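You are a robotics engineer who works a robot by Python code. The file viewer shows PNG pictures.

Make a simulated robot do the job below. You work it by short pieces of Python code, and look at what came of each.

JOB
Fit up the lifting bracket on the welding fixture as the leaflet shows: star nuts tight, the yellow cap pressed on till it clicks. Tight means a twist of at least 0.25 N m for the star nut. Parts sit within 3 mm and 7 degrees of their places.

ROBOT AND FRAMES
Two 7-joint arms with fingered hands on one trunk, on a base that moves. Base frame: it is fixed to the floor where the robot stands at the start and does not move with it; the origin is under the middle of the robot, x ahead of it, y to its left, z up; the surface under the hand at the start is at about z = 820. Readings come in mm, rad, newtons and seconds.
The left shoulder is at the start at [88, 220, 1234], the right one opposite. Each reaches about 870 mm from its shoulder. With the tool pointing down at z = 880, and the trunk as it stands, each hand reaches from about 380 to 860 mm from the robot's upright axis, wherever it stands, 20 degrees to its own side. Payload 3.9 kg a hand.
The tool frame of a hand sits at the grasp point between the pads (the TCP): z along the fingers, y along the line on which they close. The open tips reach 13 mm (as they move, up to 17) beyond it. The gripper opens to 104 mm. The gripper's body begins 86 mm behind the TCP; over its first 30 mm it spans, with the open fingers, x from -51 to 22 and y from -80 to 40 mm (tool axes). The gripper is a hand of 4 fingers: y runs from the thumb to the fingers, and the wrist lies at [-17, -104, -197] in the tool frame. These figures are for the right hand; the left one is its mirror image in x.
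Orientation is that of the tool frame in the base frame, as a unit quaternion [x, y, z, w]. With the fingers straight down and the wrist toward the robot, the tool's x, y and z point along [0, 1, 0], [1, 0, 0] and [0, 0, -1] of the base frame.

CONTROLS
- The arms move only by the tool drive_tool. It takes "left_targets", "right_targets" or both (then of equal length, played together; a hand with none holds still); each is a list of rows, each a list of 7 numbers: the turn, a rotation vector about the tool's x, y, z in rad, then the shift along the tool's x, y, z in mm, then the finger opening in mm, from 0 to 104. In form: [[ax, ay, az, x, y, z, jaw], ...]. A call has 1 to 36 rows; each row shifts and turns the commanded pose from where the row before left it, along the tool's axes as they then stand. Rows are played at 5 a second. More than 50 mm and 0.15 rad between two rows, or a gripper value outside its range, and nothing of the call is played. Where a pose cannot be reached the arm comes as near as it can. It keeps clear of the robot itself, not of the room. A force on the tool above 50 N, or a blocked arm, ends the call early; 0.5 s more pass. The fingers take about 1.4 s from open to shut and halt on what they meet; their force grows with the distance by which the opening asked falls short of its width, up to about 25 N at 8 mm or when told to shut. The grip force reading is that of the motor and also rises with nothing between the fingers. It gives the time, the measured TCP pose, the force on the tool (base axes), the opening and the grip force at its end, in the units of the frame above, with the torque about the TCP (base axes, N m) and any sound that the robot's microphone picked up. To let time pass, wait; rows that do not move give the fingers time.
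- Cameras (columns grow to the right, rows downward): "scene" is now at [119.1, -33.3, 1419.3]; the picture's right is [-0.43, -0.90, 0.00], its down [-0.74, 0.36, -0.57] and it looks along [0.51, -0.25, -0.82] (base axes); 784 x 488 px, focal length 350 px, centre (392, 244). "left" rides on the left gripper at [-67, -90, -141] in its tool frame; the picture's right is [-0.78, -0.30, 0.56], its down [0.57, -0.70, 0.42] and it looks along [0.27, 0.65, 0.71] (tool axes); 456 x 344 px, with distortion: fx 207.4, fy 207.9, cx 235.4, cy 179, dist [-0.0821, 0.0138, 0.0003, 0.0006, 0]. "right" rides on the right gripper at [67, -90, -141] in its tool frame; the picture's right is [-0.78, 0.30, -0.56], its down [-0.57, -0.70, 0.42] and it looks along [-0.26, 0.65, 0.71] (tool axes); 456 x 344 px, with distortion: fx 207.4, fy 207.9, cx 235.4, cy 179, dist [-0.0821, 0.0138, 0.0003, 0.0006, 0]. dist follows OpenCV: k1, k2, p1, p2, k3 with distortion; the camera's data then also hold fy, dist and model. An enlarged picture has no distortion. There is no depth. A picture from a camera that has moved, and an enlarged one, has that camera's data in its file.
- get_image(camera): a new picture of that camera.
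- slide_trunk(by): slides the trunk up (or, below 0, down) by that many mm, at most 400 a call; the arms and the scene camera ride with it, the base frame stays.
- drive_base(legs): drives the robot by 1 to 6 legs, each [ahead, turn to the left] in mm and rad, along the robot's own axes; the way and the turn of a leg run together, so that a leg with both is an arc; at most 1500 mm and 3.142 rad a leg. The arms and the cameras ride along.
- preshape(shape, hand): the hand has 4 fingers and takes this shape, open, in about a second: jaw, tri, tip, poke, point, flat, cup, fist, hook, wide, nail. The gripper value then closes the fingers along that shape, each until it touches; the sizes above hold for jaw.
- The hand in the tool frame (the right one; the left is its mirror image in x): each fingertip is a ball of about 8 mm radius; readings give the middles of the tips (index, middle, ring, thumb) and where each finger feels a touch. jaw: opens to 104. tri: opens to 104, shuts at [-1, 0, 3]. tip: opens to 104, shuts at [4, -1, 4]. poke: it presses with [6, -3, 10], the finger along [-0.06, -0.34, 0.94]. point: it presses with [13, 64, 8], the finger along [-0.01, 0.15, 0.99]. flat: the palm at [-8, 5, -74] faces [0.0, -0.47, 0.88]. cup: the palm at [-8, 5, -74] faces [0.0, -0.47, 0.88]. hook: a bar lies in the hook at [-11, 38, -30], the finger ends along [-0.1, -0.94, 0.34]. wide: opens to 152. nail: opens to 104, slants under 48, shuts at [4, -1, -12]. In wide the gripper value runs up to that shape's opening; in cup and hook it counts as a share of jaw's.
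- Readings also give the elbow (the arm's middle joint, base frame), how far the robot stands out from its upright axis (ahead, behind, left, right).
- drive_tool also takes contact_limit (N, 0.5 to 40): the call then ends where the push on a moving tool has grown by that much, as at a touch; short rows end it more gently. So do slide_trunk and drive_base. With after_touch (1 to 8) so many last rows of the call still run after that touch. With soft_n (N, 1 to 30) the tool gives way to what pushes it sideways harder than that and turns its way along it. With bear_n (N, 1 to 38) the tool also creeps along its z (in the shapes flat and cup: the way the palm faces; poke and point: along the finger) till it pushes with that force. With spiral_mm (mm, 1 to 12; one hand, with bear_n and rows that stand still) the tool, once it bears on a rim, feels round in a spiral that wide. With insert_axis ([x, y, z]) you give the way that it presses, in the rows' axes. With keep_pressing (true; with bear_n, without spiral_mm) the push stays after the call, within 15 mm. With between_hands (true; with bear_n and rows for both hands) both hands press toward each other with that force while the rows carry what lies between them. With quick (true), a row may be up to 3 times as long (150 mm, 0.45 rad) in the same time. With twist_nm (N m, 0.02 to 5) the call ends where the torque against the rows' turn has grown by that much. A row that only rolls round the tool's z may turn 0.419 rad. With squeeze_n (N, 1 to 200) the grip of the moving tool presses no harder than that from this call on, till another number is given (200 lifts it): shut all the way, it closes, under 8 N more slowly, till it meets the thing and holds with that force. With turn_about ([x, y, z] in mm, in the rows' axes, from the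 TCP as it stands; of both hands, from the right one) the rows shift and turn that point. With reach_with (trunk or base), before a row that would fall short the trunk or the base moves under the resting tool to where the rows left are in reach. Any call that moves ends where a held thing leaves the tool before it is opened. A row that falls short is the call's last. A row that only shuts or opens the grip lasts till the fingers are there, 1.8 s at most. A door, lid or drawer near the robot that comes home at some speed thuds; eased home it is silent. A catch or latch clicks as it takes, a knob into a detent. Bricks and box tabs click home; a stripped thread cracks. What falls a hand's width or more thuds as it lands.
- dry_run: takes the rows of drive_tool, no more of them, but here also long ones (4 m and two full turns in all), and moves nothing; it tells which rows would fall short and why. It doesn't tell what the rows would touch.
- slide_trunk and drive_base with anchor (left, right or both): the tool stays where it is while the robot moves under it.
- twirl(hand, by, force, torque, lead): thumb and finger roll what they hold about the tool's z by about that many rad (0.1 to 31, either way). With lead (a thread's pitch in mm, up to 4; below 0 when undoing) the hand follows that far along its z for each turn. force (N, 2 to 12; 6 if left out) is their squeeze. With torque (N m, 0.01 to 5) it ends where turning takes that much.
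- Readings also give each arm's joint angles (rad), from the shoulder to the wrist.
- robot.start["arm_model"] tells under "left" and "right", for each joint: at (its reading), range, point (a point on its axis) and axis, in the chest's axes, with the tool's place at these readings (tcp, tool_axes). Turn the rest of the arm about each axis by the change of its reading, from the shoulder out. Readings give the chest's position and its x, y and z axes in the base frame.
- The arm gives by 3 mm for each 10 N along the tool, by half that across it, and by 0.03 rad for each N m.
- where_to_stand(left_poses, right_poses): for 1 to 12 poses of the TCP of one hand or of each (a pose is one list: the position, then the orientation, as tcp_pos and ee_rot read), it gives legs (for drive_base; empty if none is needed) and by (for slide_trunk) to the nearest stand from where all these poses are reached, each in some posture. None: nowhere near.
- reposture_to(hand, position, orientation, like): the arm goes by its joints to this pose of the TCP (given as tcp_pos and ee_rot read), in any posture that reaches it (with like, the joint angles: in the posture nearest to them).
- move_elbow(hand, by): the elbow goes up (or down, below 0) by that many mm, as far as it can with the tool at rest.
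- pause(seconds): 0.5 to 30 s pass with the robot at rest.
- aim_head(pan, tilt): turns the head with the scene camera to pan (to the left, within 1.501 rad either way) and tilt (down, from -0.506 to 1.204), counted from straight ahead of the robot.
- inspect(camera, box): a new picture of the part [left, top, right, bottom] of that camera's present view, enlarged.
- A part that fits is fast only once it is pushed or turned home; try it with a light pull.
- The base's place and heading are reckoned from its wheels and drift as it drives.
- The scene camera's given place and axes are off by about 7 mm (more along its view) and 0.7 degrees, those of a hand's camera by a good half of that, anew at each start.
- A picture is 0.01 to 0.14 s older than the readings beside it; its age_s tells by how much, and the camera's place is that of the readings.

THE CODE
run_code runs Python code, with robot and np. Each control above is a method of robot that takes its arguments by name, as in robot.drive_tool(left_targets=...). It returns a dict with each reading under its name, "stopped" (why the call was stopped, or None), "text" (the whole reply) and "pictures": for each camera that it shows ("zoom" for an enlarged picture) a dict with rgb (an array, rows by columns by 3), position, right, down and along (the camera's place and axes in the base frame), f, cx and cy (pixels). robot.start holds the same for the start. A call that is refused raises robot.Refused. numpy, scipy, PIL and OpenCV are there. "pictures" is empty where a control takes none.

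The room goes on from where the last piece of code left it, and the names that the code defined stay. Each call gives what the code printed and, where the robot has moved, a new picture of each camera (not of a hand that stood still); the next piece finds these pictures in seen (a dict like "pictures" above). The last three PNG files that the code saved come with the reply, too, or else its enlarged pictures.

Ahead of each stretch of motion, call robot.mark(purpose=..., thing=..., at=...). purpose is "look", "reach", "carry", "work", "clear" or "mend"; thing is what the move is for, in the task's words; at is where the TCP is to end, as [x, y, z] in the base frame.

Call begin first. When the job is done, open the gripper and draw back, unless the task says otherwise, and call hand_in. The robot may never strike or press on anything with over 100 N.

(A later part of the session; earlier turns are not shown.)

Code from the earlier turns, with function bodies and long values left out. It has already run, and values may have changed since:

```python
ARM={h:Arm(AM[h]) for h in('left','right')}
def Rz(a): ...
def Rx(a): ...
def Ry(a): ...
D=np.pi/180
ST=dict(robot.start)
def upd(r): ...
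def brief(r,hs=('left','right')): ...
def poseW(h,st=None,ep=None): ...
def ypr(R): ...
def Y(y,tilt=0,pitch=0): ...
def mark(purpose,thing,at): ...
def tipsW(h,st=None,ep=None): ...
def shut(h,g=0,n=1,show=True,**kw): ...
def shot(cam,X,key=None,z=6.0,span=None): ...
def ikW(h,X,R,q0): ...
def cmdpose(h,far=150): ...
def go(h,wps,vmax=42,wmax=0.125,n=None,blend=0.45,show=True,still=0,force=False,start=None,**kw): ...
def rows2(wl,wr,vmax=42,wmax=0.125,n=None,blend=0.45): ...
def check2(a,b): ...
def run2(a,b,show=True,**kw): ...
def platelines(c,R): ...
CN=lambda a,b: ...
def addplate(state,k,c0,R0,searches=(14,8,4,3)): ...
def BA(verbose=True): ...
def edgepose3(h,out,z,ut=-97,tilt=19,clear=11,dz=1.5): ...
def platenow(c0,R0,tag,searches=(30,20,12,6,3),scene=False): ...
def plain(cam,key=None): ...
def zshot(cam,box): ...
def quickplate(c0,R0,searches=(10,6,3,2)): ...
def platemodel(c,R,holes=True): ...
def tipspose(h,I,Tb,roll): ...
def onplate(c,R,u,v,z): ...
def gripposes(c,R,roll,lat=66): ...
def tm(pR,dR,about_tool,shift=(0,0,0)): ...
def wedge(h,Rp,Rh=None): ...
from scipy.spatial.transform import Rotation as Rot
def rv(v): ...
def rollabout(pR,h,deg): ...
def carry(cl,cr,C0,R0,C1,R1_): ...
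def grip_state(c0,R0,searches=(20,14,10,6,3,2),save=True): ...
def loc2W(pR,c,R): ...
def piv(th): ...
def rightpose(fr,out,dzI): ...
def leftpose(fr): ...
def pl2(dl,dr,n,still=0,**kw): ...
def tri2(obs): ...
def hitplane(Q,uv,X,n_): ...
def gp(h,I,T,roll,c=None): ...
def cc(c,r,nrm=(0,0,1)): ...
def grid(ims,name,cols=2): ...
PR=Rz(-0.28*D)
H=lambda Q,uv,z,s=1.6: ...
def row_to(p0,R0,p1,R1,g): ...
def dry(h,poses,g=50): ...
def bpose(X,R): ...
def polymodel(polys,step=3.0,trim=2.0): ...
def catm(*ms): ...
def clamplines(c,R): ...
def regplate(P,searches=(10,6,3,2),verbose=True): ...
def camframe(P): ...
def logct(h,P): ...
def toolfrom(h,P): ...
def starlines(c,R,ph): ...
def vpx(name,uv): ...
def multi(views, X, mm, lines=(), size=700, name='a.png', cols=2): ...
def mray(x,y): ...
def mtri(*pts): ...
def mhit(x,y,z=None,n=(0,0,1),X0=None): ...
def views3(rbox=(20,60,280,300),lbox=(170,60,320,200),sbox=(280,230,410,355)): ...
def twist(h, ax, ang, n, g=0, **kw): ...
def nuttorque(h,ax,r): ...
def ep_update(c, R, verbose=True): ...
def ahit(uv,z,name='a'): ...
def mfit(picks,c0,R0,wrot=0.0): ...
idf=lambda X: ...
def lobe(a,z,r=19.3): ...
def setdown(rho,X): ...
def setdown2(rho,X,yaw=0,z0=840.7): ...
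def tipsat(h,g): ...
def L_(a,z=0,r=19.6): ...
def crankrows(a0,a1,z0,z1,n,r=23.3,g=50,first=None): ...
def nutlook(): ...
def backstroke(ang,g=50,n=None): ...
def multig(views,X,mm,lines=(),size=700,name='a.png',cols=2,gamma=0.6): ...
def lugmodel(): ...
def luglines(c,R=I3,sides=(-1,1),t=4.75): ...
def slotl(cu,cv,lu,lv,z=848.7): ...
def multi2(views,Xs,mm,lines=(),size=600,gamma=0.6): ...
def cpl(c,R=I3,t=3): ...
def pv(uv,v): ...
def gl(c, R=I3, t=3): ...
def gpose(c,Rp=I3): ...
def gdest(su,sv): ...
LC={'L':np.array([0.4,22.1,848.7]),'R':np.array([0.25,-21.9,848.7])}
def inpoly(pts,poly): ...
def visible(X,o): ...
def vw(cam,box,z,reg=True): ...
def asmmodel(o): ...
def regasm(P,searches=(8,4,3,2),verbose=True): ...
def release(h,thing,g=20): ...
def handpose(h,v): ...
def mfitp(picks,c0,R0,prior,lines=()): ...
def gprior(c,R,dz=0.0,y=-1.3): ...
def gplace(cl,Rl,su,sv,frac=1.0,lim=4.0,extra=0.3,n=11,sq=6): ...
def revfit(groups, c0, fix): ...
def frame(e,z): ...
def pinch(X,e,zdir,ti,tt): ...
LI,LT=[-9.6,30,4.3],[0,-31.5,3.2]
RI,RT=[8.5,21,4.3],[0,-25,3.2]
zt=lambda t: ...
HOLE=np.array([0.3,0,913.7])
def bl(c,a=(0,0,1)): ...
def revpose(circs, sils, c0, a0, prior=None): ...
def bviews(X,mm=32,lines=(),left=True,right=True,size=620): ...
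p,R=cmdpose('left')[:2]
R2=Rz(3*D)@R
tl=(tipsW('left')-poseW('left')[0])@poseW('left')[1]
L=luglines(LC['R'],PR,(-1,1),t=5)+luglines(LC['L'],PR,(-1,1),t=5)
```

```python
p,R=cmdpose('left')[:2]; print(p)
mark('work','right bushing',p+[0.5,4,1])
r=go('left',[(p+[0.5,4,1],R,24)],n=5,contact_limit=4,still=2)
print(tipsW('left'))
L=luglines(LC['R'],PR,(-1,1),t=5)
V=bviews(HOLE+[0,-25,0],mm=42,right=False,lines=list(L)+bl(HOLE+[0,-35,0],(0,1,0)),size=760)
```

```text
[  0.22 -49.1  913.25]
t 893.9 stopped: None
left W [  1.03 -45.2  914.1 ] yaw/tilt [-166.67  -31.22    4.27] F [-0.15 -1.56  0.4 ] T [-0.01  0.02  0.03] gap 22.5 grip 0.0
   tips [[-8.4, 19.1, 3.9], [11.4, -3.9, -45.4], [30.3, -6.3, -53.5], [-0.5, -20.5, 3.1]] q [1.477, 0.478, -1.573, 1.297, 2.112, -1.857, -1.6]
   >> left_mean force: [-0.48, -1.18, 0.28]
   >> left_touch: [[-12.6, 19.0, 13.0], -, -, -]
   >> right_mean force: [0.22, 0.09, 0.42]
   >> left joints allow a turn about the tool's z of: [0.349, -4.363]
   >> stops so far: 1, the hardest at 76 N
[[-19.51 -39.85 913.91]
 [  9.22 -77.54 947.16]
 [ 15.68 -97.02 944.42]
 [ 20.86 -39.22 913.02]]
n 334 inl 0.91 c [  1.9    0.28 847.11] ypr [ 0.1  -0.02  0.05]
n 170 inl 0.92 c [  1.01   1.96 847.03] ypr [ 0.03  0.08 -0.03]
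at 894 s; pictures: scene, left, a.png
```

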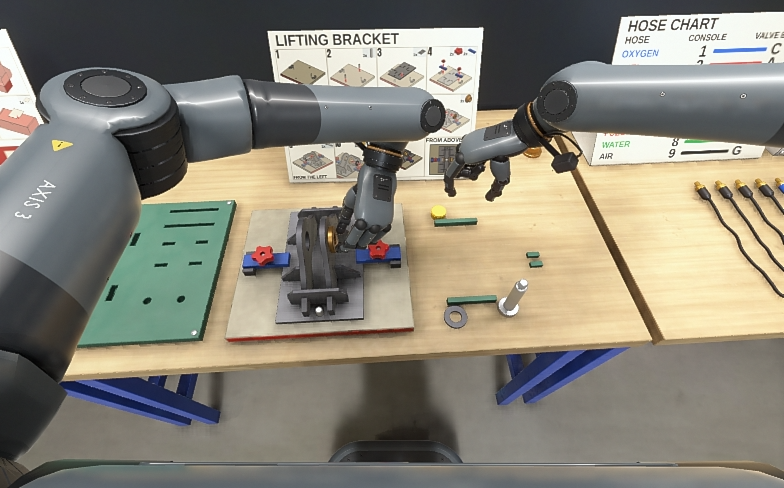

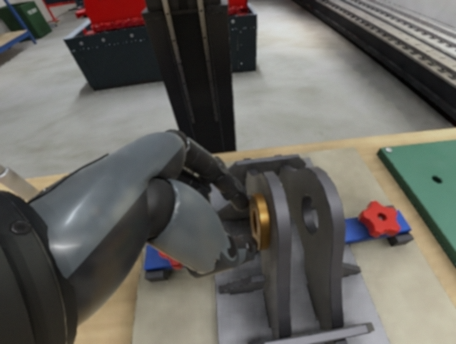

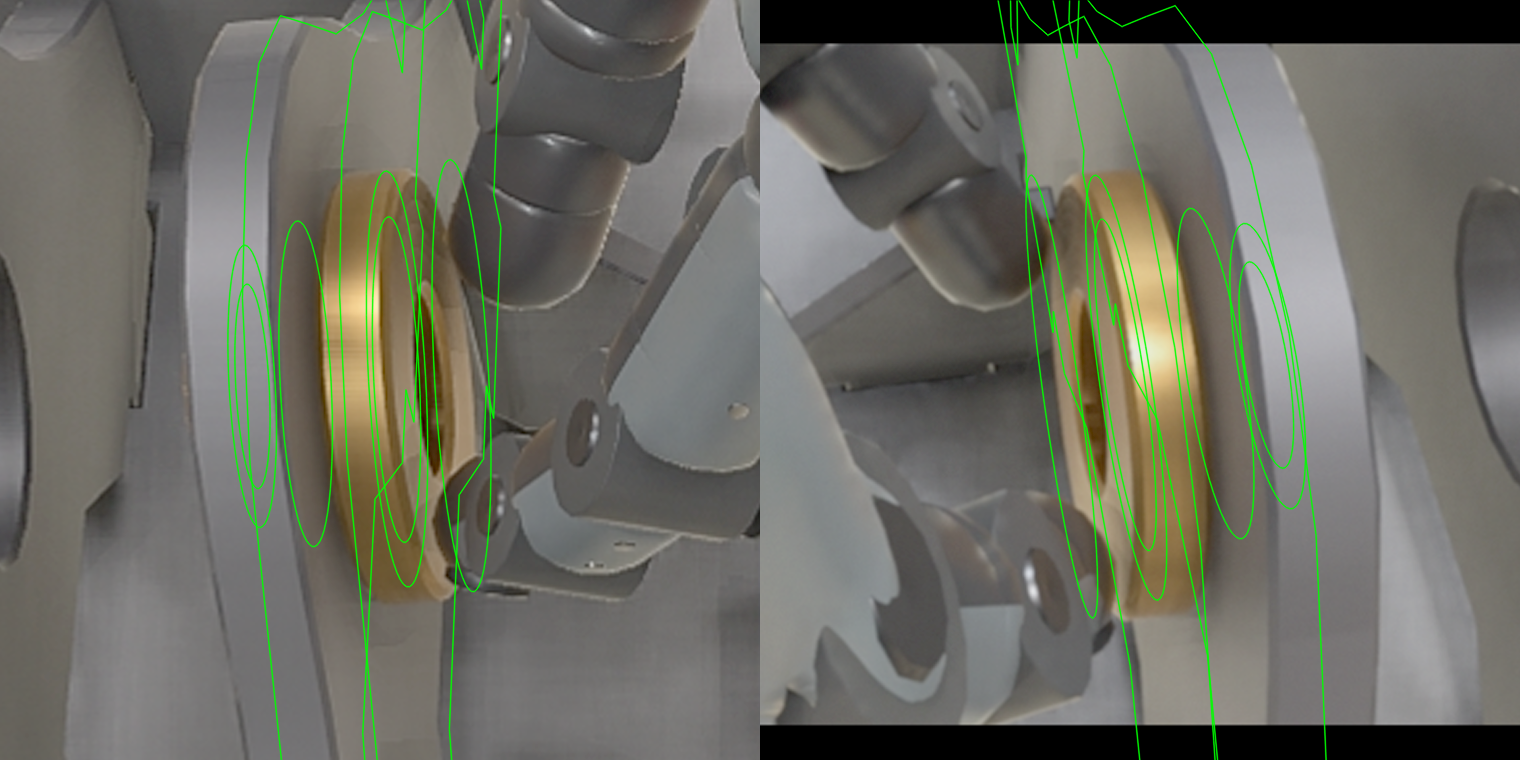

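```python
np.set_printoptions(precision=2,suppress=True,linewidth=160)
dz=np.array([0,0,60.])
def marg(h,q): return np.min(np.minimum(q-ARM[h].rng[:,0],ARM[h].rng[:,1]-q))
def track(h,poses,q0,off=np.zeros(3),steps=8):
    q=np.array(q0,float); out=[]; p0,R0=poses[0]
    for p1,R1 in poses[1:]:
        ok=True; m=9; s6=9
        for t in np.linspace(0,1,steps+1)[1:]:
            R=(Rot.from_matrix(R0)*Rot.from_rotvec(t*Rot.from_matrix(R0.T@R1).as_rotvec())).as_matrix()
            q,o=ikW(h,(1-t)*np.array(p0)+t*np.array(p1)+off,R,q); ok&=o; m=min(m,marg(h,q)); s6=min(s6,abs(q[5]))
        out.append((q.copy(),ok,m,s6)); p0,R0=p1,R1
    return out
pL,RL=poseW('left'); pR,RR_=poseW('right')
B2=np.array([300.3,-492,820.3]); 
for tau in (20,30,40):
    tgt=pinch(HOLE+[0,45,0],[1,0,0],zt(tau*D),LI,LT)
    o=track('left',[(pL,RL),(np.array([0,-70,1030.]),Y(-120,-15,0)),(np.array([0,0,1040.]),Y(-50,0,0)),(tgt[0]+[0,0,100],tgt[1]),tgt],ST['left_joint angles'],dz)
    print(tau,ypr(tgt[1]),o[-1]); qIns=o[-1][0]
for ed in (-10,0,10,20):
    pk=pinch(B2+[0,0,18.5],Rz(ed*D)@[1,0,0],[0,0,-1],RI,RT)
    o=track('right',[(pR,RR_),(pk[0]+[0,0,60],pk[1]),pk],ST['right_joint angles'],dz); print(ed,ypr(pk[1]),o[-1])
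    if ed==10: qPick=o[-1][0]; PK=pk
res=[]
for tau in (20,30):
  tgt=pinch(HOLE+[0,45,0],[1,0,0],zt(tau*D),LI,LT)
  qI=track('left',[(pL,RL),(np.array([0,-70,1030.]),Y(-120,-15,0)),(np.array([0,0,1040.]),Y(-50,0,0)),(tgt[0]+[0,0,100],tgt[1])],ST['left_joint angles'],dz)[-1][0]
  for ho in [(0,0,1030),(30,-10,1015),(-40,-40,1020),(-40,20,1020)]:
    for psi in (-30,-15,0,15,30):
      for beta in (50,60,70,80):
        Q=Rz(psi*D); a=Q@Rx(beta*D)@[0,0,1]; ho=np.array(ho,float)
        pr=pinch(ho+a*14.5,Q@Rx(beta*D)@[0,1,0],-a,RI,RT); pl=pinch(ho,Q@[1,0,0],Q@zt((90-beta+tau)*D),LI,LT)
        ol=track('left',[(tgt[0]+[0,0,100],tgt[1]),pl],qI,dz,4)[-1]; orr=track('right',[(PK[0]+[0,0,80],PK[1]),pr],qPick,dz,6)[-1]
        if ol[1] and orr[1]: res.append((min(ol[3],orr[3],2*ol[2],2*orr[2]),tau,tuple(ho),psi,beta,ol[0],orr[0]))
res.sort(key=lambda x:-x[0])
for x in res[:25]: print(np.round(x[0],2),*x[1:])
```

```text
20 [  9.44 -19.91   2.22] (array([ 2.  ,  1.67, -2.54,  2.48,  0.39, -0.62,  2.11]), False, np.float64(0.029999999999999805), np.float64(0.6212225888119138))
30 [ 10.23 -29.76   4.1 ] (array([ 1.91,  1.78, -2.53,  2.46,  0.26, -0.44,  2.2 ]), False, np.float64(0.029999999999999805), np.float64(0.4397679612246122))
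40 [ 11.54 -39.58   6.39] (array([ 1.74,  1.82, -2.43,  2.35, -0.12, -0.2 ,  2.6 ]), False, np.float64(0.029999999999999805), np.float64(0.19708956565923894))
-10 [-20.47   0.24  -1.32] (array([ 1.43,  0.74, -1.93,  0.82,  1.48, -0.57,  0.97]), True, np.float64(0.6326823883873294), np.float64(0.5727635186742516))
0 [-10.47   0.24  -1.32] (array([ 1.41,  0.74, -1.88,  0.78,  1.66, -0.52,  0.61]), True, np.float64(0.6776516143862328), np.float64(0.5183838881692631))
10 [-0.47  0.24 -1.32] (array([ 1.37,  0.7 , -1.73,  0.63,  1.87, -0.56,  0.15]), True, np.float64(0.596608292039642), np.float64(0.5607759676305911))
20 [ 9.53  0.24 -1.32] (array([ 1.25,  0.57, -1.07,  0.36,  1.59, -0.76, -0.32]), False, np.float64(0.3240918157214412), np.float64(0.7121404103912439))
at 894 s; pictures: none, as the robot has not moved
```

```python
print({k:ST[k] for k in ST if 'trunk' in k or 'chest' in k})
def allpost(h,p,R,off=np.zeros(3),N=60,seed=0):
    rng=np.random.default_rng(seed); out=[]
    for i in range(N):
        q0=ARM[h].rng[:,0]+(ARM[h].rng[:,1]-ARM[h].rng[:,0])*rng.uniform(0.15,0.85,7)
        q,ok=ikW(h,np.array(p)+off,R,q0)
        if ok: out.append(q)
    return out
for dzz in (0,-80):
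  for tau,roll in ((25,0),(25,15),(25,-15)):
    Q=Ry(roll*D)
    tgt=pinch(HOLE+[0,35,0],Q@[1,0,0],Q@zt(tau*D),LI,LT)
    qs=allpost('left',*tgt,off=np.array([0,0,dzz]))
    qs.sort(key=lambda q:q[2])
    print(dzz,tau,roll,ypr(tgt[1]),len(qs))
    for q in qs[::max(1,len(qs)//7)]: print('   ',q,'%.2f'%marg('left',q))
```

```text
{'trunk travel left (down, up)': [-665.0, 275.0], 'chest position': [-5.9, -158.5, 1212.4], 'chest axes': [[0.9108, -0.4128, 0.0], [0.4128, 0.9108, 0.0003], [-0.0001, -0.0003, 1.0]]}
0 25 0 [  9.78 -24.84   3.12] 41
    [ 2.13  1.27 -2.53  2.25 -2.71  0.46 -0.66] 0.03
    [ 0.58  1.59 -1.2   2.42  0.32 -0.71  1.96] 0.09
    [ 0.1   1.35 -0.65  2.41  0.44 -0.88  1.62] 0.10
    [-0.16  0.38 -0.23  2.37  0.3  -1.38  0.8 ] 0.14
    [-0.07  0.92 -0.08  2.18 -2.33  1.11 -2.25] 0.34
    [-0.11 -0.34 -0.03  2.32 -0.03 -1.56  0.2 ] 0.06
    [-0.1  -0.37 -0.02  2.31 -0.05 -1.56  0.18] 0.03
    [-0.14  0.01  0.25  2.24 -2.71  1.49 -2.94] 0.06
    [-0.95  2.54  0.6   2.14 -2.51  0.37 -0.77] 0.03
0 25 15 [ 16.07 -21.46  19.02] 40
    [ 2.05  1.33 -2.54  2.   -1.54  0.3  -1.84] 0.03
    [ 1.4   1.55 -1.75  2.03 -1.73  0.62 -1.89] 0.48
    [ 0.49  1.41 -0.69  2.02 -1.88  0.95 -2.01] 0.49
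    [ 0.27  1.22 -0.4   2.01 -1.99  1.13 -2.1 ] 0.50
    [ 0.03  0.38 -0.18  2.27  0.48 -1.69  0.88] 0.25
    [ 0.09  0.76 -0.05  2.03 -2.26  1.46 -2.34] 0.48
    [ 0.11 -0.26  0.05  2.18 -0.01 -1.86  0.34] 0.14
    [-1.01  2.52  0.51  1.92 -1.16  0.25 -2.14] 0.05
0 25 -15 [  2.58 -26.46 -13.44] 40
    [ 1.64  1.52 -2.52  2.32 -0.57 -0.74  2.87] 0.05
    [ 0.54  1.6  -0.92  2.38 -2.83  0.7  -1.22] 0.03
    [ 0.05  1.42 -0.41  2.33 -2.7   0.7  -1.57] 0.16
    [-0.36 -0.03 -0.2   2.4   0.11 -1.12  0.36] 0.11
    [-0.18  1.13 -0.15  2.29 -2.59  0.76 -1.97] 0.22
    [-0.35 -0.36 -0.13  2.4   0.06 -1.2   0.06] 0.04
    [-0.34 -0.37 -0.12  2.4   0.06 -1.21  0.05] 0.03
    [-0.34  0.23  0.13  2.28 -2.57  1.03 -2.88] 0.12
-80 25 0 [  9.78 -24.84   3.12] 41
    [ 1.28  1.42 -2.17  2.16 -0.24 -0.56  2.64] 0.35
    [ 1.17  1.44 -1.69  2.12 -2.66  0.56 -1.16] 0.21
    [ 0.39  1.37 -0.84  2.08 -2.45  0.66 -1.68] 0.41
    [-0.26  0.29 -0.26  2.21  0.23 -1.16  0.69] 0.31
    [-0.13  0.84 -0.19  2.04 -2.44  0.93 -2.32] 0.42
    [-0.23 -0.32 -0.03  2.17  0.04 -1.31  0.15] 0.08
    [-0.22 -0.35 -0.01  2.17  0.02 -1.32  0.12] 0.05
    [-0.24  0.29  0.08  2.06 -2.59  1.15 -2.79] 0.21
    [-0.22 -0.34  0.35  2.11 -2.83  1.31  2.96] 0.03
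-80 25 15 [ 16.07 -21.46  19.02] 36
    [ 1.92  1.02 -2.54  1.91 -2.24  0.18 -0.97] 0.03
    [ 1.27  1.39 -1.78  1.91 -1.92  0.5  -1.75] 0.60
    [ 0.89  1.4  -1.34  1.91 -1.95  0.64 -1.87] 0.60
    [ 0.17  1.05 -0.43  1.9  -2.15  1.04 -2.19] 0.61
    [ 0.04  0.81 -0.21  1.91 -2.28  1.21 -2.35] 0.58
    [-0.04 -0.21  0.01  2.07  0.05 -1.61  0.34] 0.20
    [-0.01 -0.33  0.08  2.05 -0.04 -1.62  0.23] 0.07
    [-0.06 -0.    0.25  1.99 -2.8   1.57 -2.95] 0.06
-80 25 -15 [  2.58 -26.46 -13.44] 38
    [ 1.29  1.35 -2.3   2.11 -0.68 -0.82  2.97] 0.03
    [ 0.26  1.36 -1.17  2.14 -0.52 -0.65  2.34] 0.38
    [-0.13  1.09 -0.37  2.16 -2.83  0.61 -1.84] 0.03
    [-0.44  0.03 -0.22  2.22  0.15 -0.85  0.36] 0.29
    [-0.44 -0.2  -0.14  2.23  0.17 -0.93  0.11] 0.20
    [-0.42 -0.36 -0.08  2.23  0.17 -0.99 -0.06] 0.04
    [-0.42 -0.37 -0.07  2.23  0.17 -0.99 -0.06] 0.03
    [-0.42 -0.15  0.19  2.08 -2.54  0.9   2.91] 0.09
at 894 s; pictures: none, as the robot has not moved
```

```python
res=[]
for up in (0,50):
 off=np.array([0,0,-up])
 for tau in (15,):
  tgt=pinch(HOLE+[0,45,0],[1,0,0],zt(25*D),LI,LT)
  qI,ok=ikW('left',tgt[0]+off,tgt[1],[0.58,1.45,-1.2,2.3,0.1,-0.71,1.96]); print(qI,ok)
  for ho in [(30,20,1020),(60,0,1010),(20,-30,1020)]:
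    for psi in (-30,-15,0,15,30):
      for beta in (55,65,75):
        Q=Rz(psi*D); a=Q@Rx(beta*D)@[0,0,1]; ho=np.array(ho,float)
        pr=pinch(ho+a*14.5,Q@Rx(beta*D)@[0,1,0],-a,RI,RT); pl=pinch(ho,Q@[1,0,0],Q@zt((90-beta+tau)*D),LI,LT)
        ol=track('left',[tgt,pl],qI,off,5)[-1]; orr=track('right',[(PK[0]+[0,0,80+up],PK[1]),pr],qPick,off,6)[-1]
        if ol[1] and orr[1]: res.append((min(ol[3],orr[3],2*ol[2],2*orr[2]),up,tuple(int(x) for x in ho),psi,beta,ol[0],orr[0]))
res.sort(key=lambda x:-x[0])
for x in res[:25]: print(np.round(x[0],2),*x[1:])
```

```text
[ 0.58  1.63 -1.2   2.42  0.32 -0.67  1.96] True
[ 0.49  1.51 -1.23  2.3   0.16 -0.64  2.01] True
0.37 50 (60, 0, 1010) 15 55 [ 0.41  1.44 -0.98  2.28  0.1  -0.57  2.47] [ 0.9   0.39 -0.76  1.12  2.49 -1.13 -1.42]
0.35 50 (60, 0, 1010) 15 65 [ 0.59  1.44 -1.08  2.34  0.3  -0.78  2.29] [ 0.84  0.28 -0.64  0.95  2.53 -1.27 -1.51]
0.34 50 (60, 0, 1010) 30 55 [ 0.39  1.32 -0.99  2.35 -0.02 -0.94  2.64] [ 1.19  0.01 -0.3   0.34  2.06 -1.7  -1.55]
0.3 50 (60, 0, 1010) 15 75 [ 0.72  1.39 -1.13  2.36  0.44 -1.    2.14] [ 0.84  0.16 -0.51  0.73  2.56 -1.44 -1.6 ]
0.29 50 (30, 20, 1020) 15 55 [ 0.29  1.6  -0.92  2.37 -0.01 -0.5   2.61] [ 0.84  0.43 -0.78  1.31  2.46 -1.01 -1.36]
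0.2 0 (60, 0, 1010) 15 55 [ 0.54  1.57 -0.99  2.38  0.25 -0.59  2.47] [ 0.94  0.47 -0.77  1.24  2.52 -1.06 -1.32]
0.19 50 (20, -30, 1020) 15 55 [ 0.38  1.43 -1.    2.42  0.02 -0.71  2.52] [ 0.8   0.58 -0.78  1.41  2.54 -1.04 -1.38]
0.18 0 (60, 0, 1010) 0 55 [ 0.69  1.62 -1.1   2.3   0.63 -0.3   2.03] [ 0.73  0.56 -0.7   1.62  2.29 -0.69 -1.14]
0.16 0 (60, 0, 1010) 15 65 [ 0.7   1.54 -1.06  2.42  0.47 -0.81  2.26] [ 0.86  0.37 -0.65  1.12  2.57 -1.17 -1.41]
0.16 50 (60, 0, 1010) 0 55 [ 0.57  1.51 -1.11  2.2   0.4  -0.27  2.12] [ 0.66  0.48 -0.68  1.51  2.27 -0.76 -1.25]
0.16 0 (60, 0, 1010) 0 65 [ 0.8   1.61 -1.12  2.35  0.74 -0.53  1.89] [ 0.6   0.41 -0.54  1.52  2.33 -0.83 -1.29]
0.15 50 (60, 0, 1010) 0 65 [ 0.7   1.52 -1.17  2.27  0.53 -0.49  1.97] [ 0.56  0.33 -0.52  1.39  2.32 -0.92 -1.41]
0.15 0 (60, 0, 1010) 0 75 [ 0.88  1.55 -1.12  2.38  0.79 -0.77  1.8 ] [ 0.51  0.25 -0.4   1.4   2.36 -0.99 -1.42]
0.15 50 (60, 0, 1010) 0 75 [ 0.8   1.48 -1.19  2.31  0.6  -0.72  1.86] [ 0.51  0.18 -0.38  1.23  2.36 -1.1  -1.53]
0.15 50 (20, -30, 1020) 0 55 [ 0.49  1.52 -1.05  2.34  0.25 -0.38  2.25] [ 0.56  0.63 -0.67  1.74  2.3  -0.71 -1.21]
0.15 50 (20, -30, 1020) 0 65 [ 0.65  1.52 -1.13  2.41  0.41 -0.6   2.08] [ 0.43  0.47 -0.53  1.63  2.35 -0.87 -1.36]
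0.14 0 (20, -30, 1020) 0 55 [ 0.61  1.64 -1.05  2.43  0.44 -0.39  2.21] [ 0.65  0.72 -0.69  1.83  2.34 -0.63 -1.11]
0.14 50 (30, 20, 1020) 15 65 [ 0.51  1.6  -1.05  2.44  0.25 -0.71  2.37] [ 0.76  0.32 -0.66  1.18  2.51 -1.14 -1.46]
0.14 50 (20, -30, 1020) 0 75 [ 0.76  1.46 -1.17  2.44  0.51 -0.84  1.96] [ 1.14  0.71 -1.83  1.54  0.96  1.14  0.44]
0.13 0 (60, 0, 1010) 15 75 [ 0.83  1.47 -1.09  2.43  0.61 -1.04  2.11] [ 0.81  0.25 -0.54  0.97  2.61 -1.3  -1.49]
0.13 0 (60, 0, 1010) 30 55 [ 0.53  1.45 -1.    2.45  0.14 -0.97  2.66] [ 1.17  0.24 -0.77  0.7   2.57 -1.51 -1.44]
0.13 50 (30, 20, 1020) 0 75 [ 0.74  1.63 -1.16  2.42  0.58 -0.66  1.9 ] [ 1.21  0.57 -1.88  1.46  1.08  1.13  0.4 ]
0.12 50 (30, 20, 1020) 30 55 [ 0.3   1.48 -0.96  2.45 -0.07 -0.89  2.73] [ 1.07  0.24 -0.81  0.83  2.54 -1.42 -1.47]
0.12 0 (30, 20, 1020) -30 55 [ 1.02  1.62 -1.15  2.05  2.42 -0.6   0.18] [ 0.45  0.54 -0.96  1.89 -0.64 -0.12  1.46]
0.1 50 (20, -30, 1020) 30 55 [ 0.38  1.27 -1.04  2.46 -0.09 -1.1   2.64] [ 0.99  0.4  -0.84  1.01  2.6  -1.41 -1.45]
at 894 s; pictures: none, as the robot has not moved
```

```python
res=[]
for up in (0,):
 off=np.array([90,-5,-up])
 for tau in (15,):
  tgt=pinch(HOLE+[0,45,0],[1,0,0],zt(25*D),LI,LT)
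  qI,ok=ikW('left',tgt[0]+off,tgt[1],[0.7,1.3,-1.1,2.1,0.5,-0.8,1.7]); print(qI,ok)
  for ho in [(10,20,1020),(20,0,1010),(0,-30,1020)]:
    for psi in (-15,0,10,20):
      for beta in (55,65,75):
        Q=Rz(psi*D); a=Q@Rx(beta*D)@[0,0,1]; ho=np.array(ho,float)
        pr=pinch(ho+a*14.5,Q@Rx(beta*D)@[0,1,0],-a,RI,RT); pl=pinch(ho,Q@[1,0,0],Q@zt((90-beta+tau)*D),LI,LT)
        ol=track('left',[tgt,pl],qI,off,5)[-1]; orr=track('right',[(PK[0]+[-90,0,80+up],PK[1]),pr],qPick,off,6)[-1]
        if ol[1] and orr[1]: res.append((min(ol[3],orr[3],2*ol[2],2*orr[2]),up,tuple(int(x) for x in ho),psi,beta,ol[0],orr[0]))
res.sort(key=lambda x:-x[0])
for x in res[:16]: print(np.round(x[0],2),*x[1:])
```

```text
[ 0.66  1.39 -1.1   2.15  0.61 -0.72  1.68] True
0.45 0 (20, 0, 1010) 20 55 [ 0.5   1.33 -0.84  2.25  0.37 -0.77  2.29] [ 1.2   0.22 -0.69  0.57  2.51 -1.44 -1.46]
0.43 0 (10, 20, 1020) 20 55 [ 0.46  1.44 -0.81  2.3   0.4  -0.71  2.32] [ 1.17  0.24 -0.72  0.72  2.52 -1.34 -1.41]
0.4 0 (0, -30, 1020) 20 75 [ 0.84  1.21 -1.    2.31  0.6  -1.28  2.11] [ 1.07  0.18 -0.51  0.48  2.64 -1.62 -1.52]
0.39 0 (0, -30, 1020) 10 55 [ 0.56  1.35 -0.87  2.28  0.51 -0.67  2.13] [ 0.94  0.54 -0.73  1.24  2.54 -1.04 -1.31]
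0.39 0 (20, 0, 1010) 10 55 [ 0.55  1.39 -0.88  2.21  0.58 -0.57  2.07] [ 1.    0.4  -0.71  1.05  2.49 -1.08 -1.34]
0.38 0 (10, 20, 1020) 20 65 [ 0.64  1.43 -0.9   2.32  0.56 -0.91  2.18] [ 1.2   0.11 -0.56  0.42  2.53 -1.51 -1.52]
0.38 0 (0, -30, 1020) 20 55 [ 0.53  1.28 -0.87  2.32  0.33 -0.89  2.33] [ 1.08  0.41 -0.75  0.91  2.59 -1.33 -1.38]
0.37 0 (0, -30, 1020) 10 65 [ 0.71  1.34 -0.94  2.3   0.62 -0.88  2.03] [ 0.86  0.43 -0.62  1.12  2.59 -1.15 -1.41]
0.37 0 (20, 0, 1010) 10 65 [ 0.7   1.38 -0.94  2.23  0.67 -0.77  1.96] [ 0.94  0.3  -0.59  0.91  2.53 -1.21 -1.45]
0.36 0 (10, 20, 1020) 10 55 [ 0.53  1.5  -0.85  2.25  0.61 -0.51  2.08] [ 0.99  0.39 -0.72  1.13  2.47 -1.02 -1.3 ]
0.36 0 (0, -30, 1020) 20 65 [ 0.69  1.26 -0.94  2.33  0.48 -1.08  2.21] [ 1.05  0.31 -0.65  0.75  2.63 -1.45 -1.45]
0.35 0 (0, -30, 1020) 10 75 [ 0.84  1.28 -1.    2.3   0.69 -1.09  1.94] [ 0.81  0.32 -0.5   0.98  2.62 -1.28 -1.48]
0.35 0 (20, 0, 1010) 10 75 [ 0.82  1.33 -0.99  2.23  0.73 -0.99  1.87] [ 0.93  0.18 -0.45  0.7   2.56 -1.36 -1.55]
0.35 0 (10, 20, 1020) 10 65 [ 0.68  1.49 -0.92  2.28  0.72 -0.72  1.96] [ 0.92  0.29 -0.59  1.    2.51 -1.13 -1.42]
0.34 0 (10, 20, 1020) 10 75 [ 0.8   1.44 -0.97  2.29  0.78 -0.94  1.86] [ 0.89  0.18 -0.46  0.83  2.54 -1.27 -1.51]
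0.27 0 (0, -30, 1020) 0 55 [ 0.66  1.41 -0.94  2.23  0.79 -0.5   1.85] [ 0.8   0.61 -0.69  1.5   2.42 -0.78 -1.21]
at 894 s; pictures: none, as the robot has not moved
```

```python
p,R=cmdpose('left')[:2]
mark('clear','right bushing',p+[0,-16,6])
r=go('left',[(p+[0,-6,0],R,24),(p+[0,-16,6],R,24)],vmax=2.5)
L=luglines(LC['R'],PR,(-1,1),t=5)
V=bviews(HOLE+[0,-25,0],mm=42,right=False,lines=list(L)+bl(HOLE+[0,-35,0],(0,1,0)),size=760)
```

```text
t 896.1 stopped: None
left W [ -0.41 -60.42 920.1 ] yaw/tilt [-166.87  -31.3     4.12] F [-1.08  0.02 -0.2 ] T [-0.02 -0.02  0.02] gap 25.1 grip 0.1
   tips [[-8.4, 19.1, 3.9], [11.4, -3.9, -45.4], [30.3, -6.3, -53.5], [-0.8, -20.5, 1.0]] q [1.485, 0.442, -1.553, 1.265, 2.121, -1.871, -1.581]
   >> left joints allow a turn about the tool's z of: [0.349, -4.363]
   >> stops so far: 1, the hardest at 76 N
n 382 inl 0.94 c [  2.     0.29 846.96] ypr [ 0.11 -0.04  0.11]
n 230 inl 0.95 c [  1.14  -0.81 847.44] ypr [0.05 0.07 0.05]
at 896 s; pictures: scene, left, a.png
```

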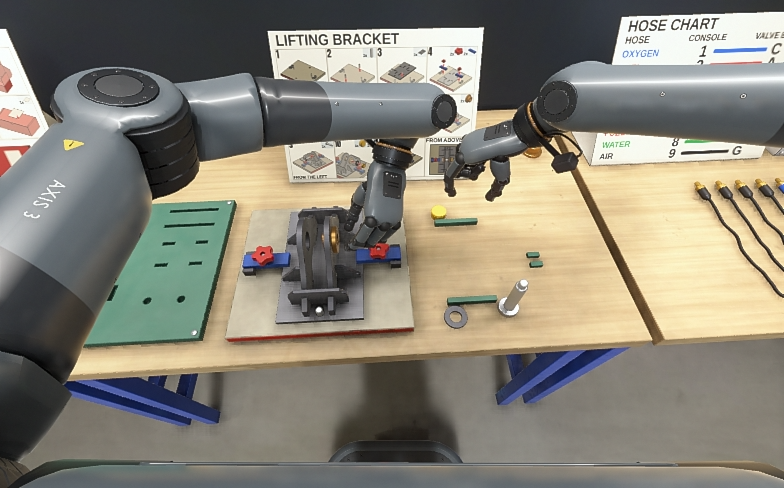

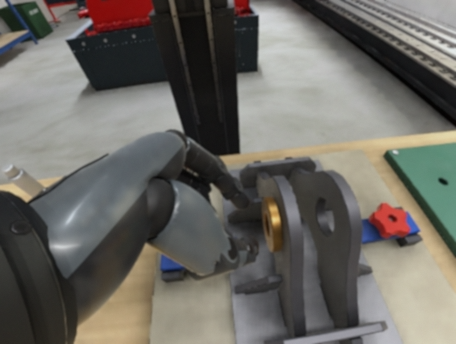

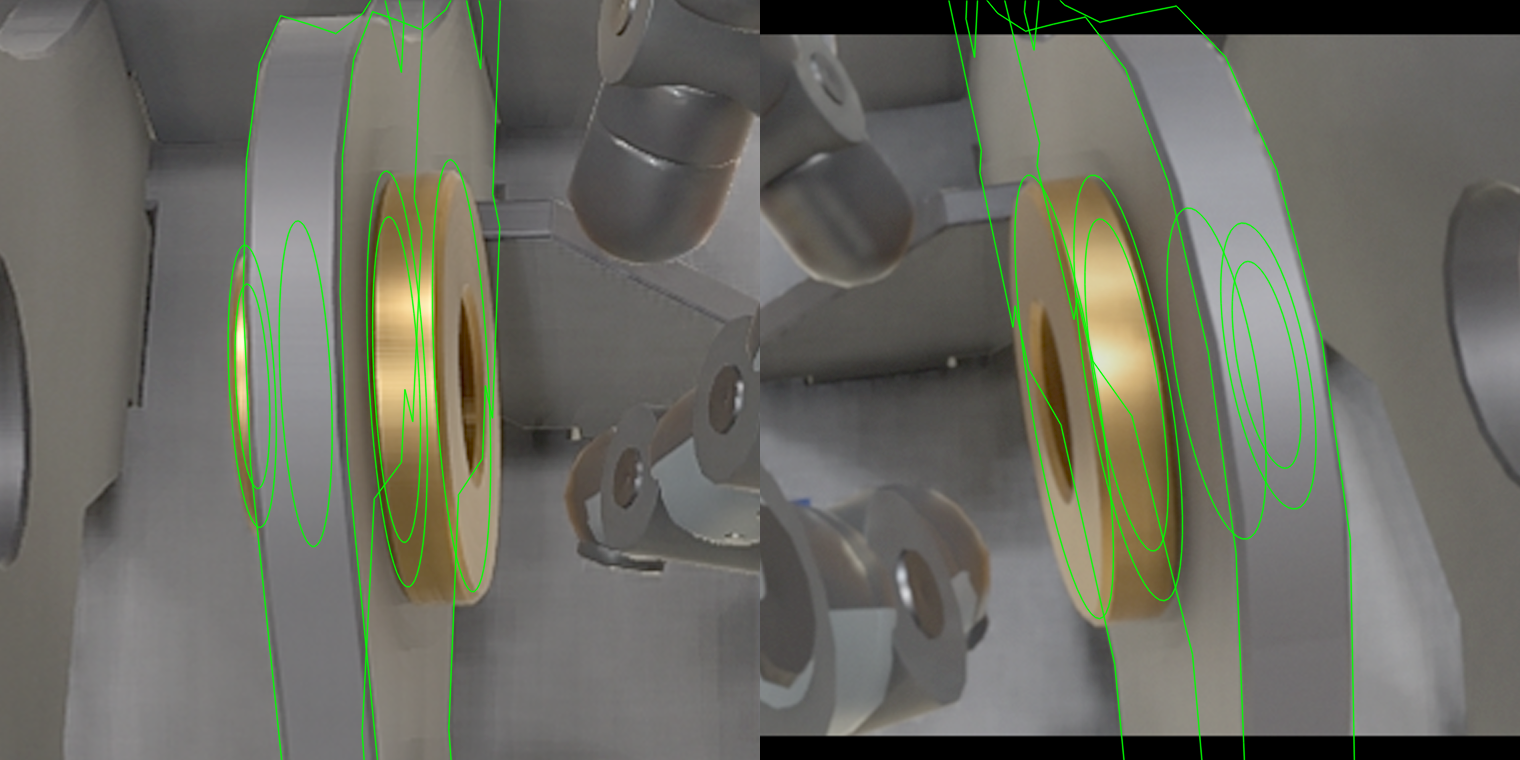

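```python
HO=np.array([10,0,1015.]); PSI=10*D; BETA=60*D; TAU=15*D
QH=Rz(PSI); aH=QH@Rx(BETA)@[0,0,1]
pRh,RRh=pinch(HO+aH*14.5,QH@Rx(BETA)@[0,1,0],-aH,RI,RT)
pLh,RLh=pinch(HO,QH@[1,0,0],QH@zt(np.pi/2-BETA+TAU),LI,LT)
print(ypr(RLh),ypr(RRh))
pk=pinch(B2+[0,0,18.5],Rz(3*D)@[1,0,0],[0,0,-1],RI,RT)
pw=pLh-RLh[:,2]*55+[90,-5,0]
wl=[(np.array([0,-72,1000.]),Y(-160,-25,2),30),(np.array([40,-50,1050.]),Y(-90,-10,0),45),(np.array([80,0,1058.]),Y(-25,-20,3),60),(pw,RLh,68)]
wr=[(np.array([130,-440,965.]),Y(25),50),(np.array([255,-490,950.]),pk[1],50),(pk[0]+[0,0,72],pk[1],50)]
a,b=rows2(wl,wr,vmax=40,wmax=0.14); print(len(a)); print(check2(a,b)[1][:1500] if len(a)<=36 else 'long')
```

```text
[ 22.48 -44.47   7.79] [ 94.94   9.18 -60.94]
28
every row is in reach
left fingertips at the last pose, as now bent (base frame): [[600.0, -234.0, 1054.0], [582.0, -184.0, 1079.0], [580.0, -165.0, 1072.0], [560.0, -224.0, 1054.0]]
right fingertips at the last pose, as now bent (base frame): [[620.0, -806.0, 911.0], [577.0, -807.0, 960.0], [565.0, -822.0, 968.0], [558.0, -784.0, 911.0]]
at 896 s; pictures: scene
```

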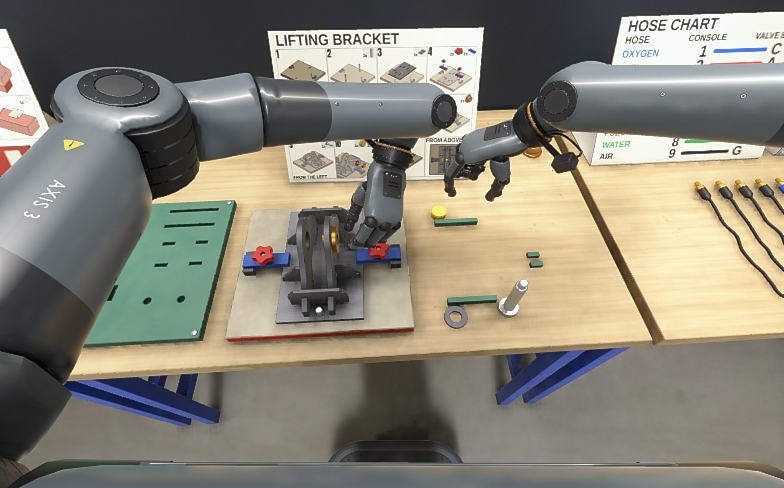

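```python
mark('reach','left bushing',pk[0]+[0,0,72])
r=run2(a,b,True)
```

```text
t 902.7 stopped: None
left W [  92.31   38.77 1054.4 ] yaw/tilt [ 21.97 -44.48   7.32] F [-0.06 -0.13  0.4 ] T [-0.02 -0.02  0.  ] gap 70.9 grip 0.1
   tips [[-10.1, 39.9, 4.8], [11.4, -3.9, -45.4], [30.3, -6.3, -53.5], [-0.6, -42.3, 3.6]] q [1.415, 1.731, -1.745, 2.32, 0.616, -0.401, 2.234]
right W [ 302.83 -496.54  914.9 ] yaw/tilt [-7.51  0.38 -1.16] F [ 0.29 -0.21  0.2 ] T [-0.02  0.02  0.  ] gap 49.7 grip 0.0
   tips [[10.2, 31.3, 4.0], [-11.9, -4.2, -45.3], [-29.6, -6.6, -54.3], [-0.1, -32.0, 4.0]] q [1.37, 0.763, -1.716, 0.764, 1.613, -0.574, 0.49]
   >> left joints allow a turn about the tool's z of: [0.175, -2.443]
   >> right joints allow a turn about the tool's z of: [0.698, 0.0]
   >> stops so far: 1, the hardest at 76 N
at 903 s; pictures: scene, right, left
```

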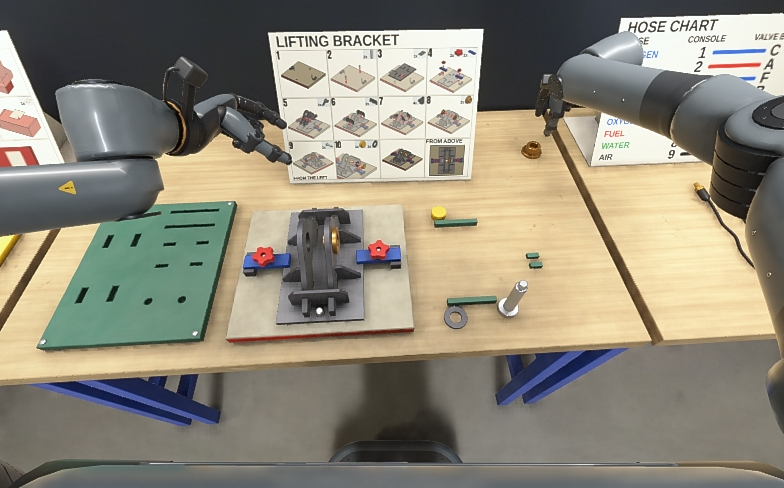

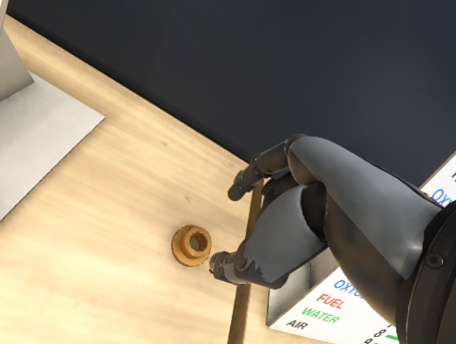

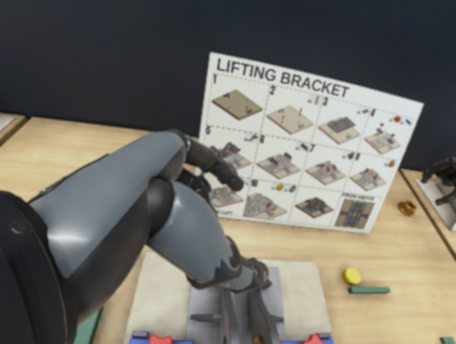

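```python
Xb=B2+[0,0,12]
V=[(shot('right',Xb,z=6),idf,idf),(shot('scene',Xb,z=6),idf,idf)]
multig(V,Xb,40,lines=bl(B2,(0,0,1)),size=760,cols=2)
print(tipsW('right'))
```

```text
[[ 335.27 -490.51  911.6 ]
 [ 296.16 -507.97  960.03]
 [ 291.28 -525.23  968.86]
 [ 271.18 -492.44  910.25]]
at 903 s; pictures: a.png
```

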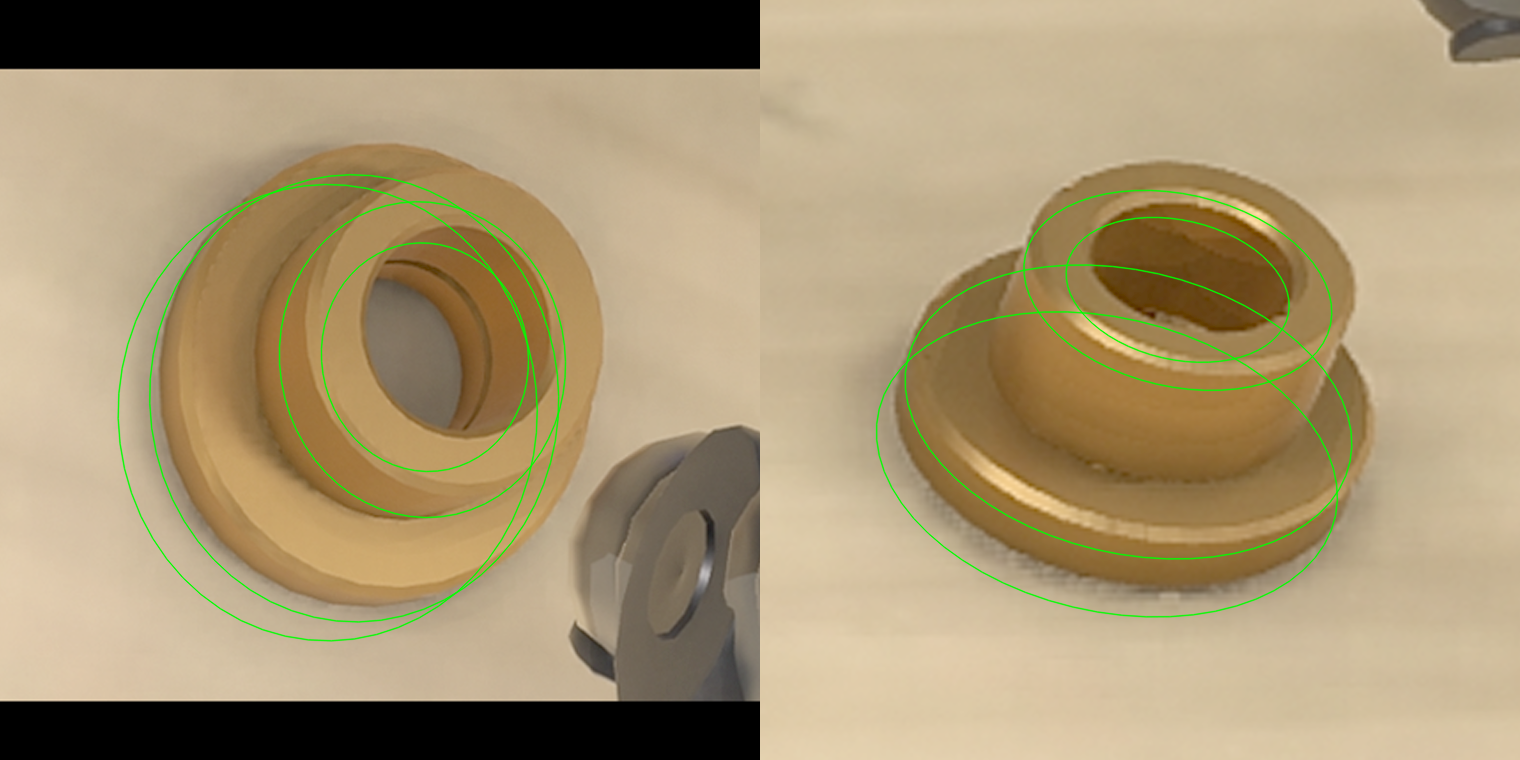

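```python
topR=[(320,320),(350,228),(450,172),(560,218),(603,330),(572,440),(470,486),(365,440)]
flR=[(178,360),(215,240),(225,505),(300,567),(400,586),(490,563)]
x=revfit({'top':(15.6,844.3,topR),'fl':(23,828.3,flR)},B2[:2],{'top':844.3,'fl':828.3})
topS=[(1030,232),(1080,180),(1165,161),(1270,188),(1345,255),(1352,300),(1300,352),(1220,361),(1110,328)]
x2=revfit({'top':(15.6,844.3,topS)},B2[:2],{'top':844.3})
c,a_=revpose([(15.6,24,topR+topS),(23,8,flR)],[],B2,(0,0,1),prior=lambda c,a:[100*a[0],100*a[1]])
c1,a_=revpose([(15.6,24,topR),(23,8,flR)],[],B2,(0,0,1),prior=lambda c,a:[100*a[0],100*a[1]])
```

```text
axis [ 304.9 -494.8] {'top': [16.0, 844.3], 'fl': [23.8, 828.3]} rms 0.36
axis [ 304.6 -495. ] {'top': [15.9, 844.3]} rms 0.39
c [ 304.1 -494.4  821. ] a [-0. -0.  1.] rms 0.43 max 0.99
c [ 302.5 -492.6  826.3] a [-0. -0.  1.] rms 0.32 max 0.61
at 903 s; pictures: none, as the robot has not moved
```

```python
B2=np.array([304.5,-494.6,820.3])
pk=pinch(B2+[0,0,18.5],Rz(3*D)@[1,0,0],[0,0,-1],RI,RT)
mark('reach','left bushing',pk[0])
r=upd(robot.slide_trunk(by=-60)); brief(r)
r=go('right',[(pk[0],pk[1],46)],n=4,contact_limit=6)
print(tipsW('right'))
Xb=B2+[0,0,12]
V=[(shot('right',Xb,z=4),idf,idf),(shot('scene',Xb,z=6),idf,idf)]
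multig(V,Xb,50,lines=bl(B2,(0,0,1)),size=700,cols=2)
```

```text
t 904.0 stopped: None
left W [ 89.85  39.33 995.5 ] yaw/tilt [ 21.97 -44.48   7.32] F [-0.34  0.62 -0.1 ] T [-0.03 -0.    0.  ] gap 70.9 grip 0.0
   tips [[-10.1, 39.9, 4.8], [11.4, -3.9, -45.4], [30.3, -6.3, -53.5], [-0.6, -42.3, 3.6]] q [1.478, 1.735, -1.806, 2.321, 0.62, -0.396, 2.239]
right W [ 302.61 -497.37  855.3 ] yaw/tilt [-7.51  0.52 -1.37] F [-0.45 -0.5   1.  ] T [ 0.01 -0.01  0.01] gap 49.7 grip 0.1
   tips [[10.2, 31.3, 4.0], [-11.9, -4.2, -45.3], [-29.6, -6.6, -54.3], [-0.1, -32.0, 4.0]] q [1.395, 0.771, -1.761, 0.784, 1.641, -0.562, 0.503]
   >> stops so far: 1, the hardest at 76 N
t 905.2 stopped: None
right W [ 305.15 -499.51  842.5 ] yaw/tilt [-7.57  0.48 -1.22] F [ 0.1  -0.82 -0.4 ] T [ 0.01  0.01 -0.05] gap 46.7 grip 0.1
   tips [[10.1, 29.5, 3.9], [-11.4, -3.2, -44.8], [-29.6, -6.6, -54.3], [-0.5, -32.5, 2.7]] q [1.351, 0.693, -1.705, 0.641, 1.688, -0.576, 0.391]
   >> right joints allow a turn about the tool's z of: [0.698, 0.0]
   >> stops so far: 1, the hardest at 76 N
[[ 335.8  -493.37  839.31]
 [ 299.48 -510.63  887.13]
 [ 293.51 -528.28  896.4 ]
 [ 272.93 -495.7   839.11]]
at 905 s; pictures: scene, right, left, a.png
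```

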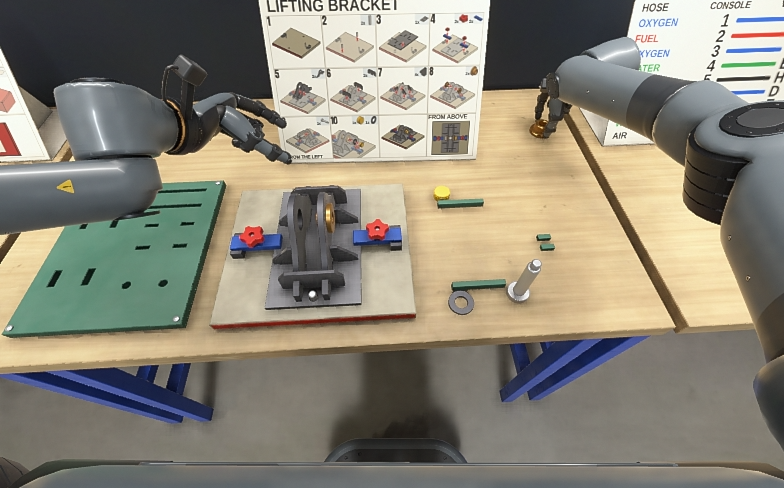

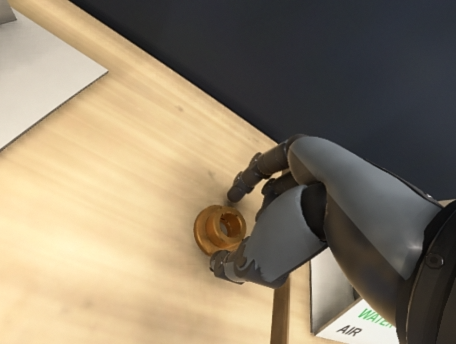

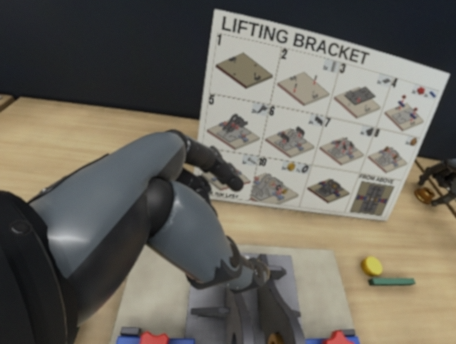

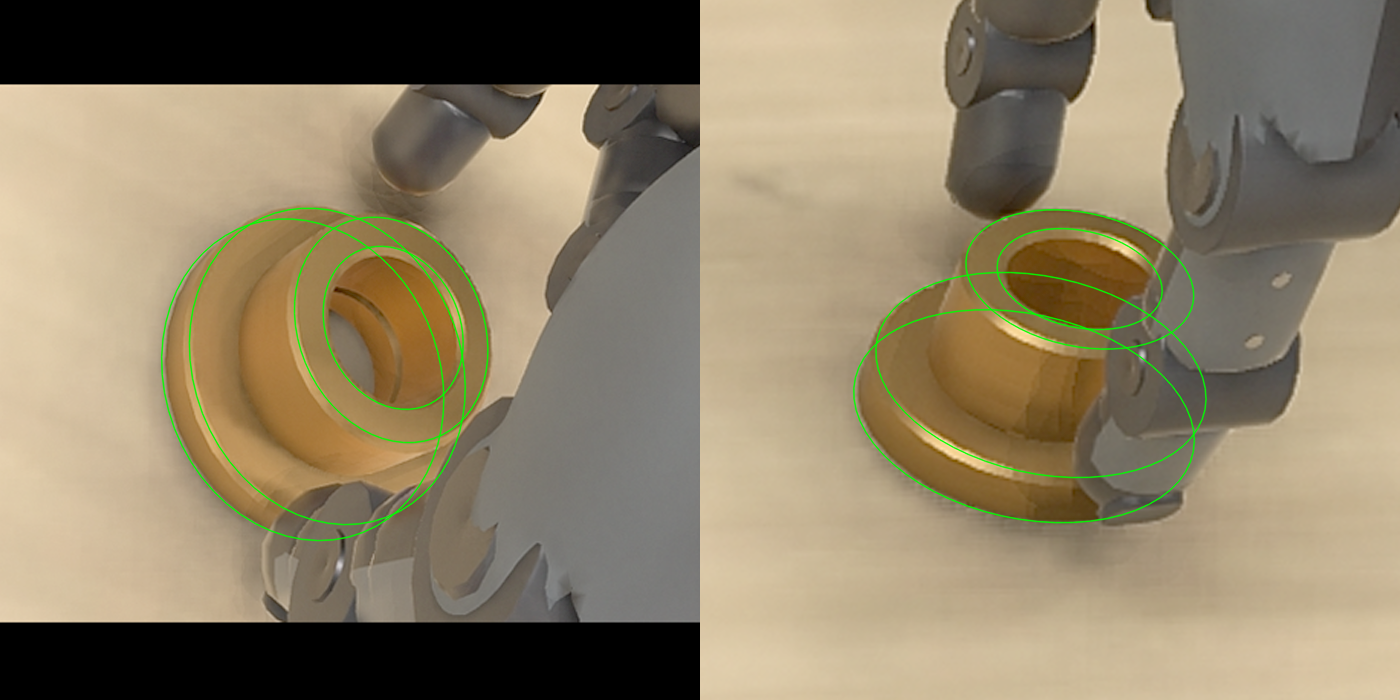

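```python
r=shut('right',0,n=5,squeeze_n=11)
print(tipsW('right'))
V=[(shot('right',Xb,z=4),idf,idf),(shot('scene',Xb,z=6),idf,idf)]
multig(V,Xb,50,lines=bl(B2,(0,0,1)),size=700,cols=2)
```

```text
t 907.7 stopped: None
right W [ 305.15 -499.51  842.4 ] yaw/tilt [-7.51  0.52 -1.37] F [-0.54  0.01 -0.4 ] T [ 0.   -0.03 -0.03] gap 28.2 grip 8.0
   tips [[8.8, 20.1, 4.4], [-10.7, -2.3, -56.8], [-30.1, -5.1, -64.3], [-0.2, -22.4, 3.0]] q [1.351, 0.695, -1.707, 0.642, 1.686, -0.572, 0.394]
   >> left_mean force: [-0.06, 0.16, -0.07]
   >> right_mean force: [-0.28, -0.03, 0.09]
   >> right_touch: [[7.8, 15.2, 3.4], -, -, [1.1, -17.1, 2.7]]
   >> right joints allow a turn about the tool's z of: [0.698, 0.0]
   >> stops so far: 1, the hardest at 76 N
[[ 326.33 -493.39  838.56]
 [ 300.05 -510.14  899.03]
 [ 294.55 -529.05  906.29]
 [ 282.99 -496.76  838.86]]
at 908 s; pictures: scene, right, a.png
```

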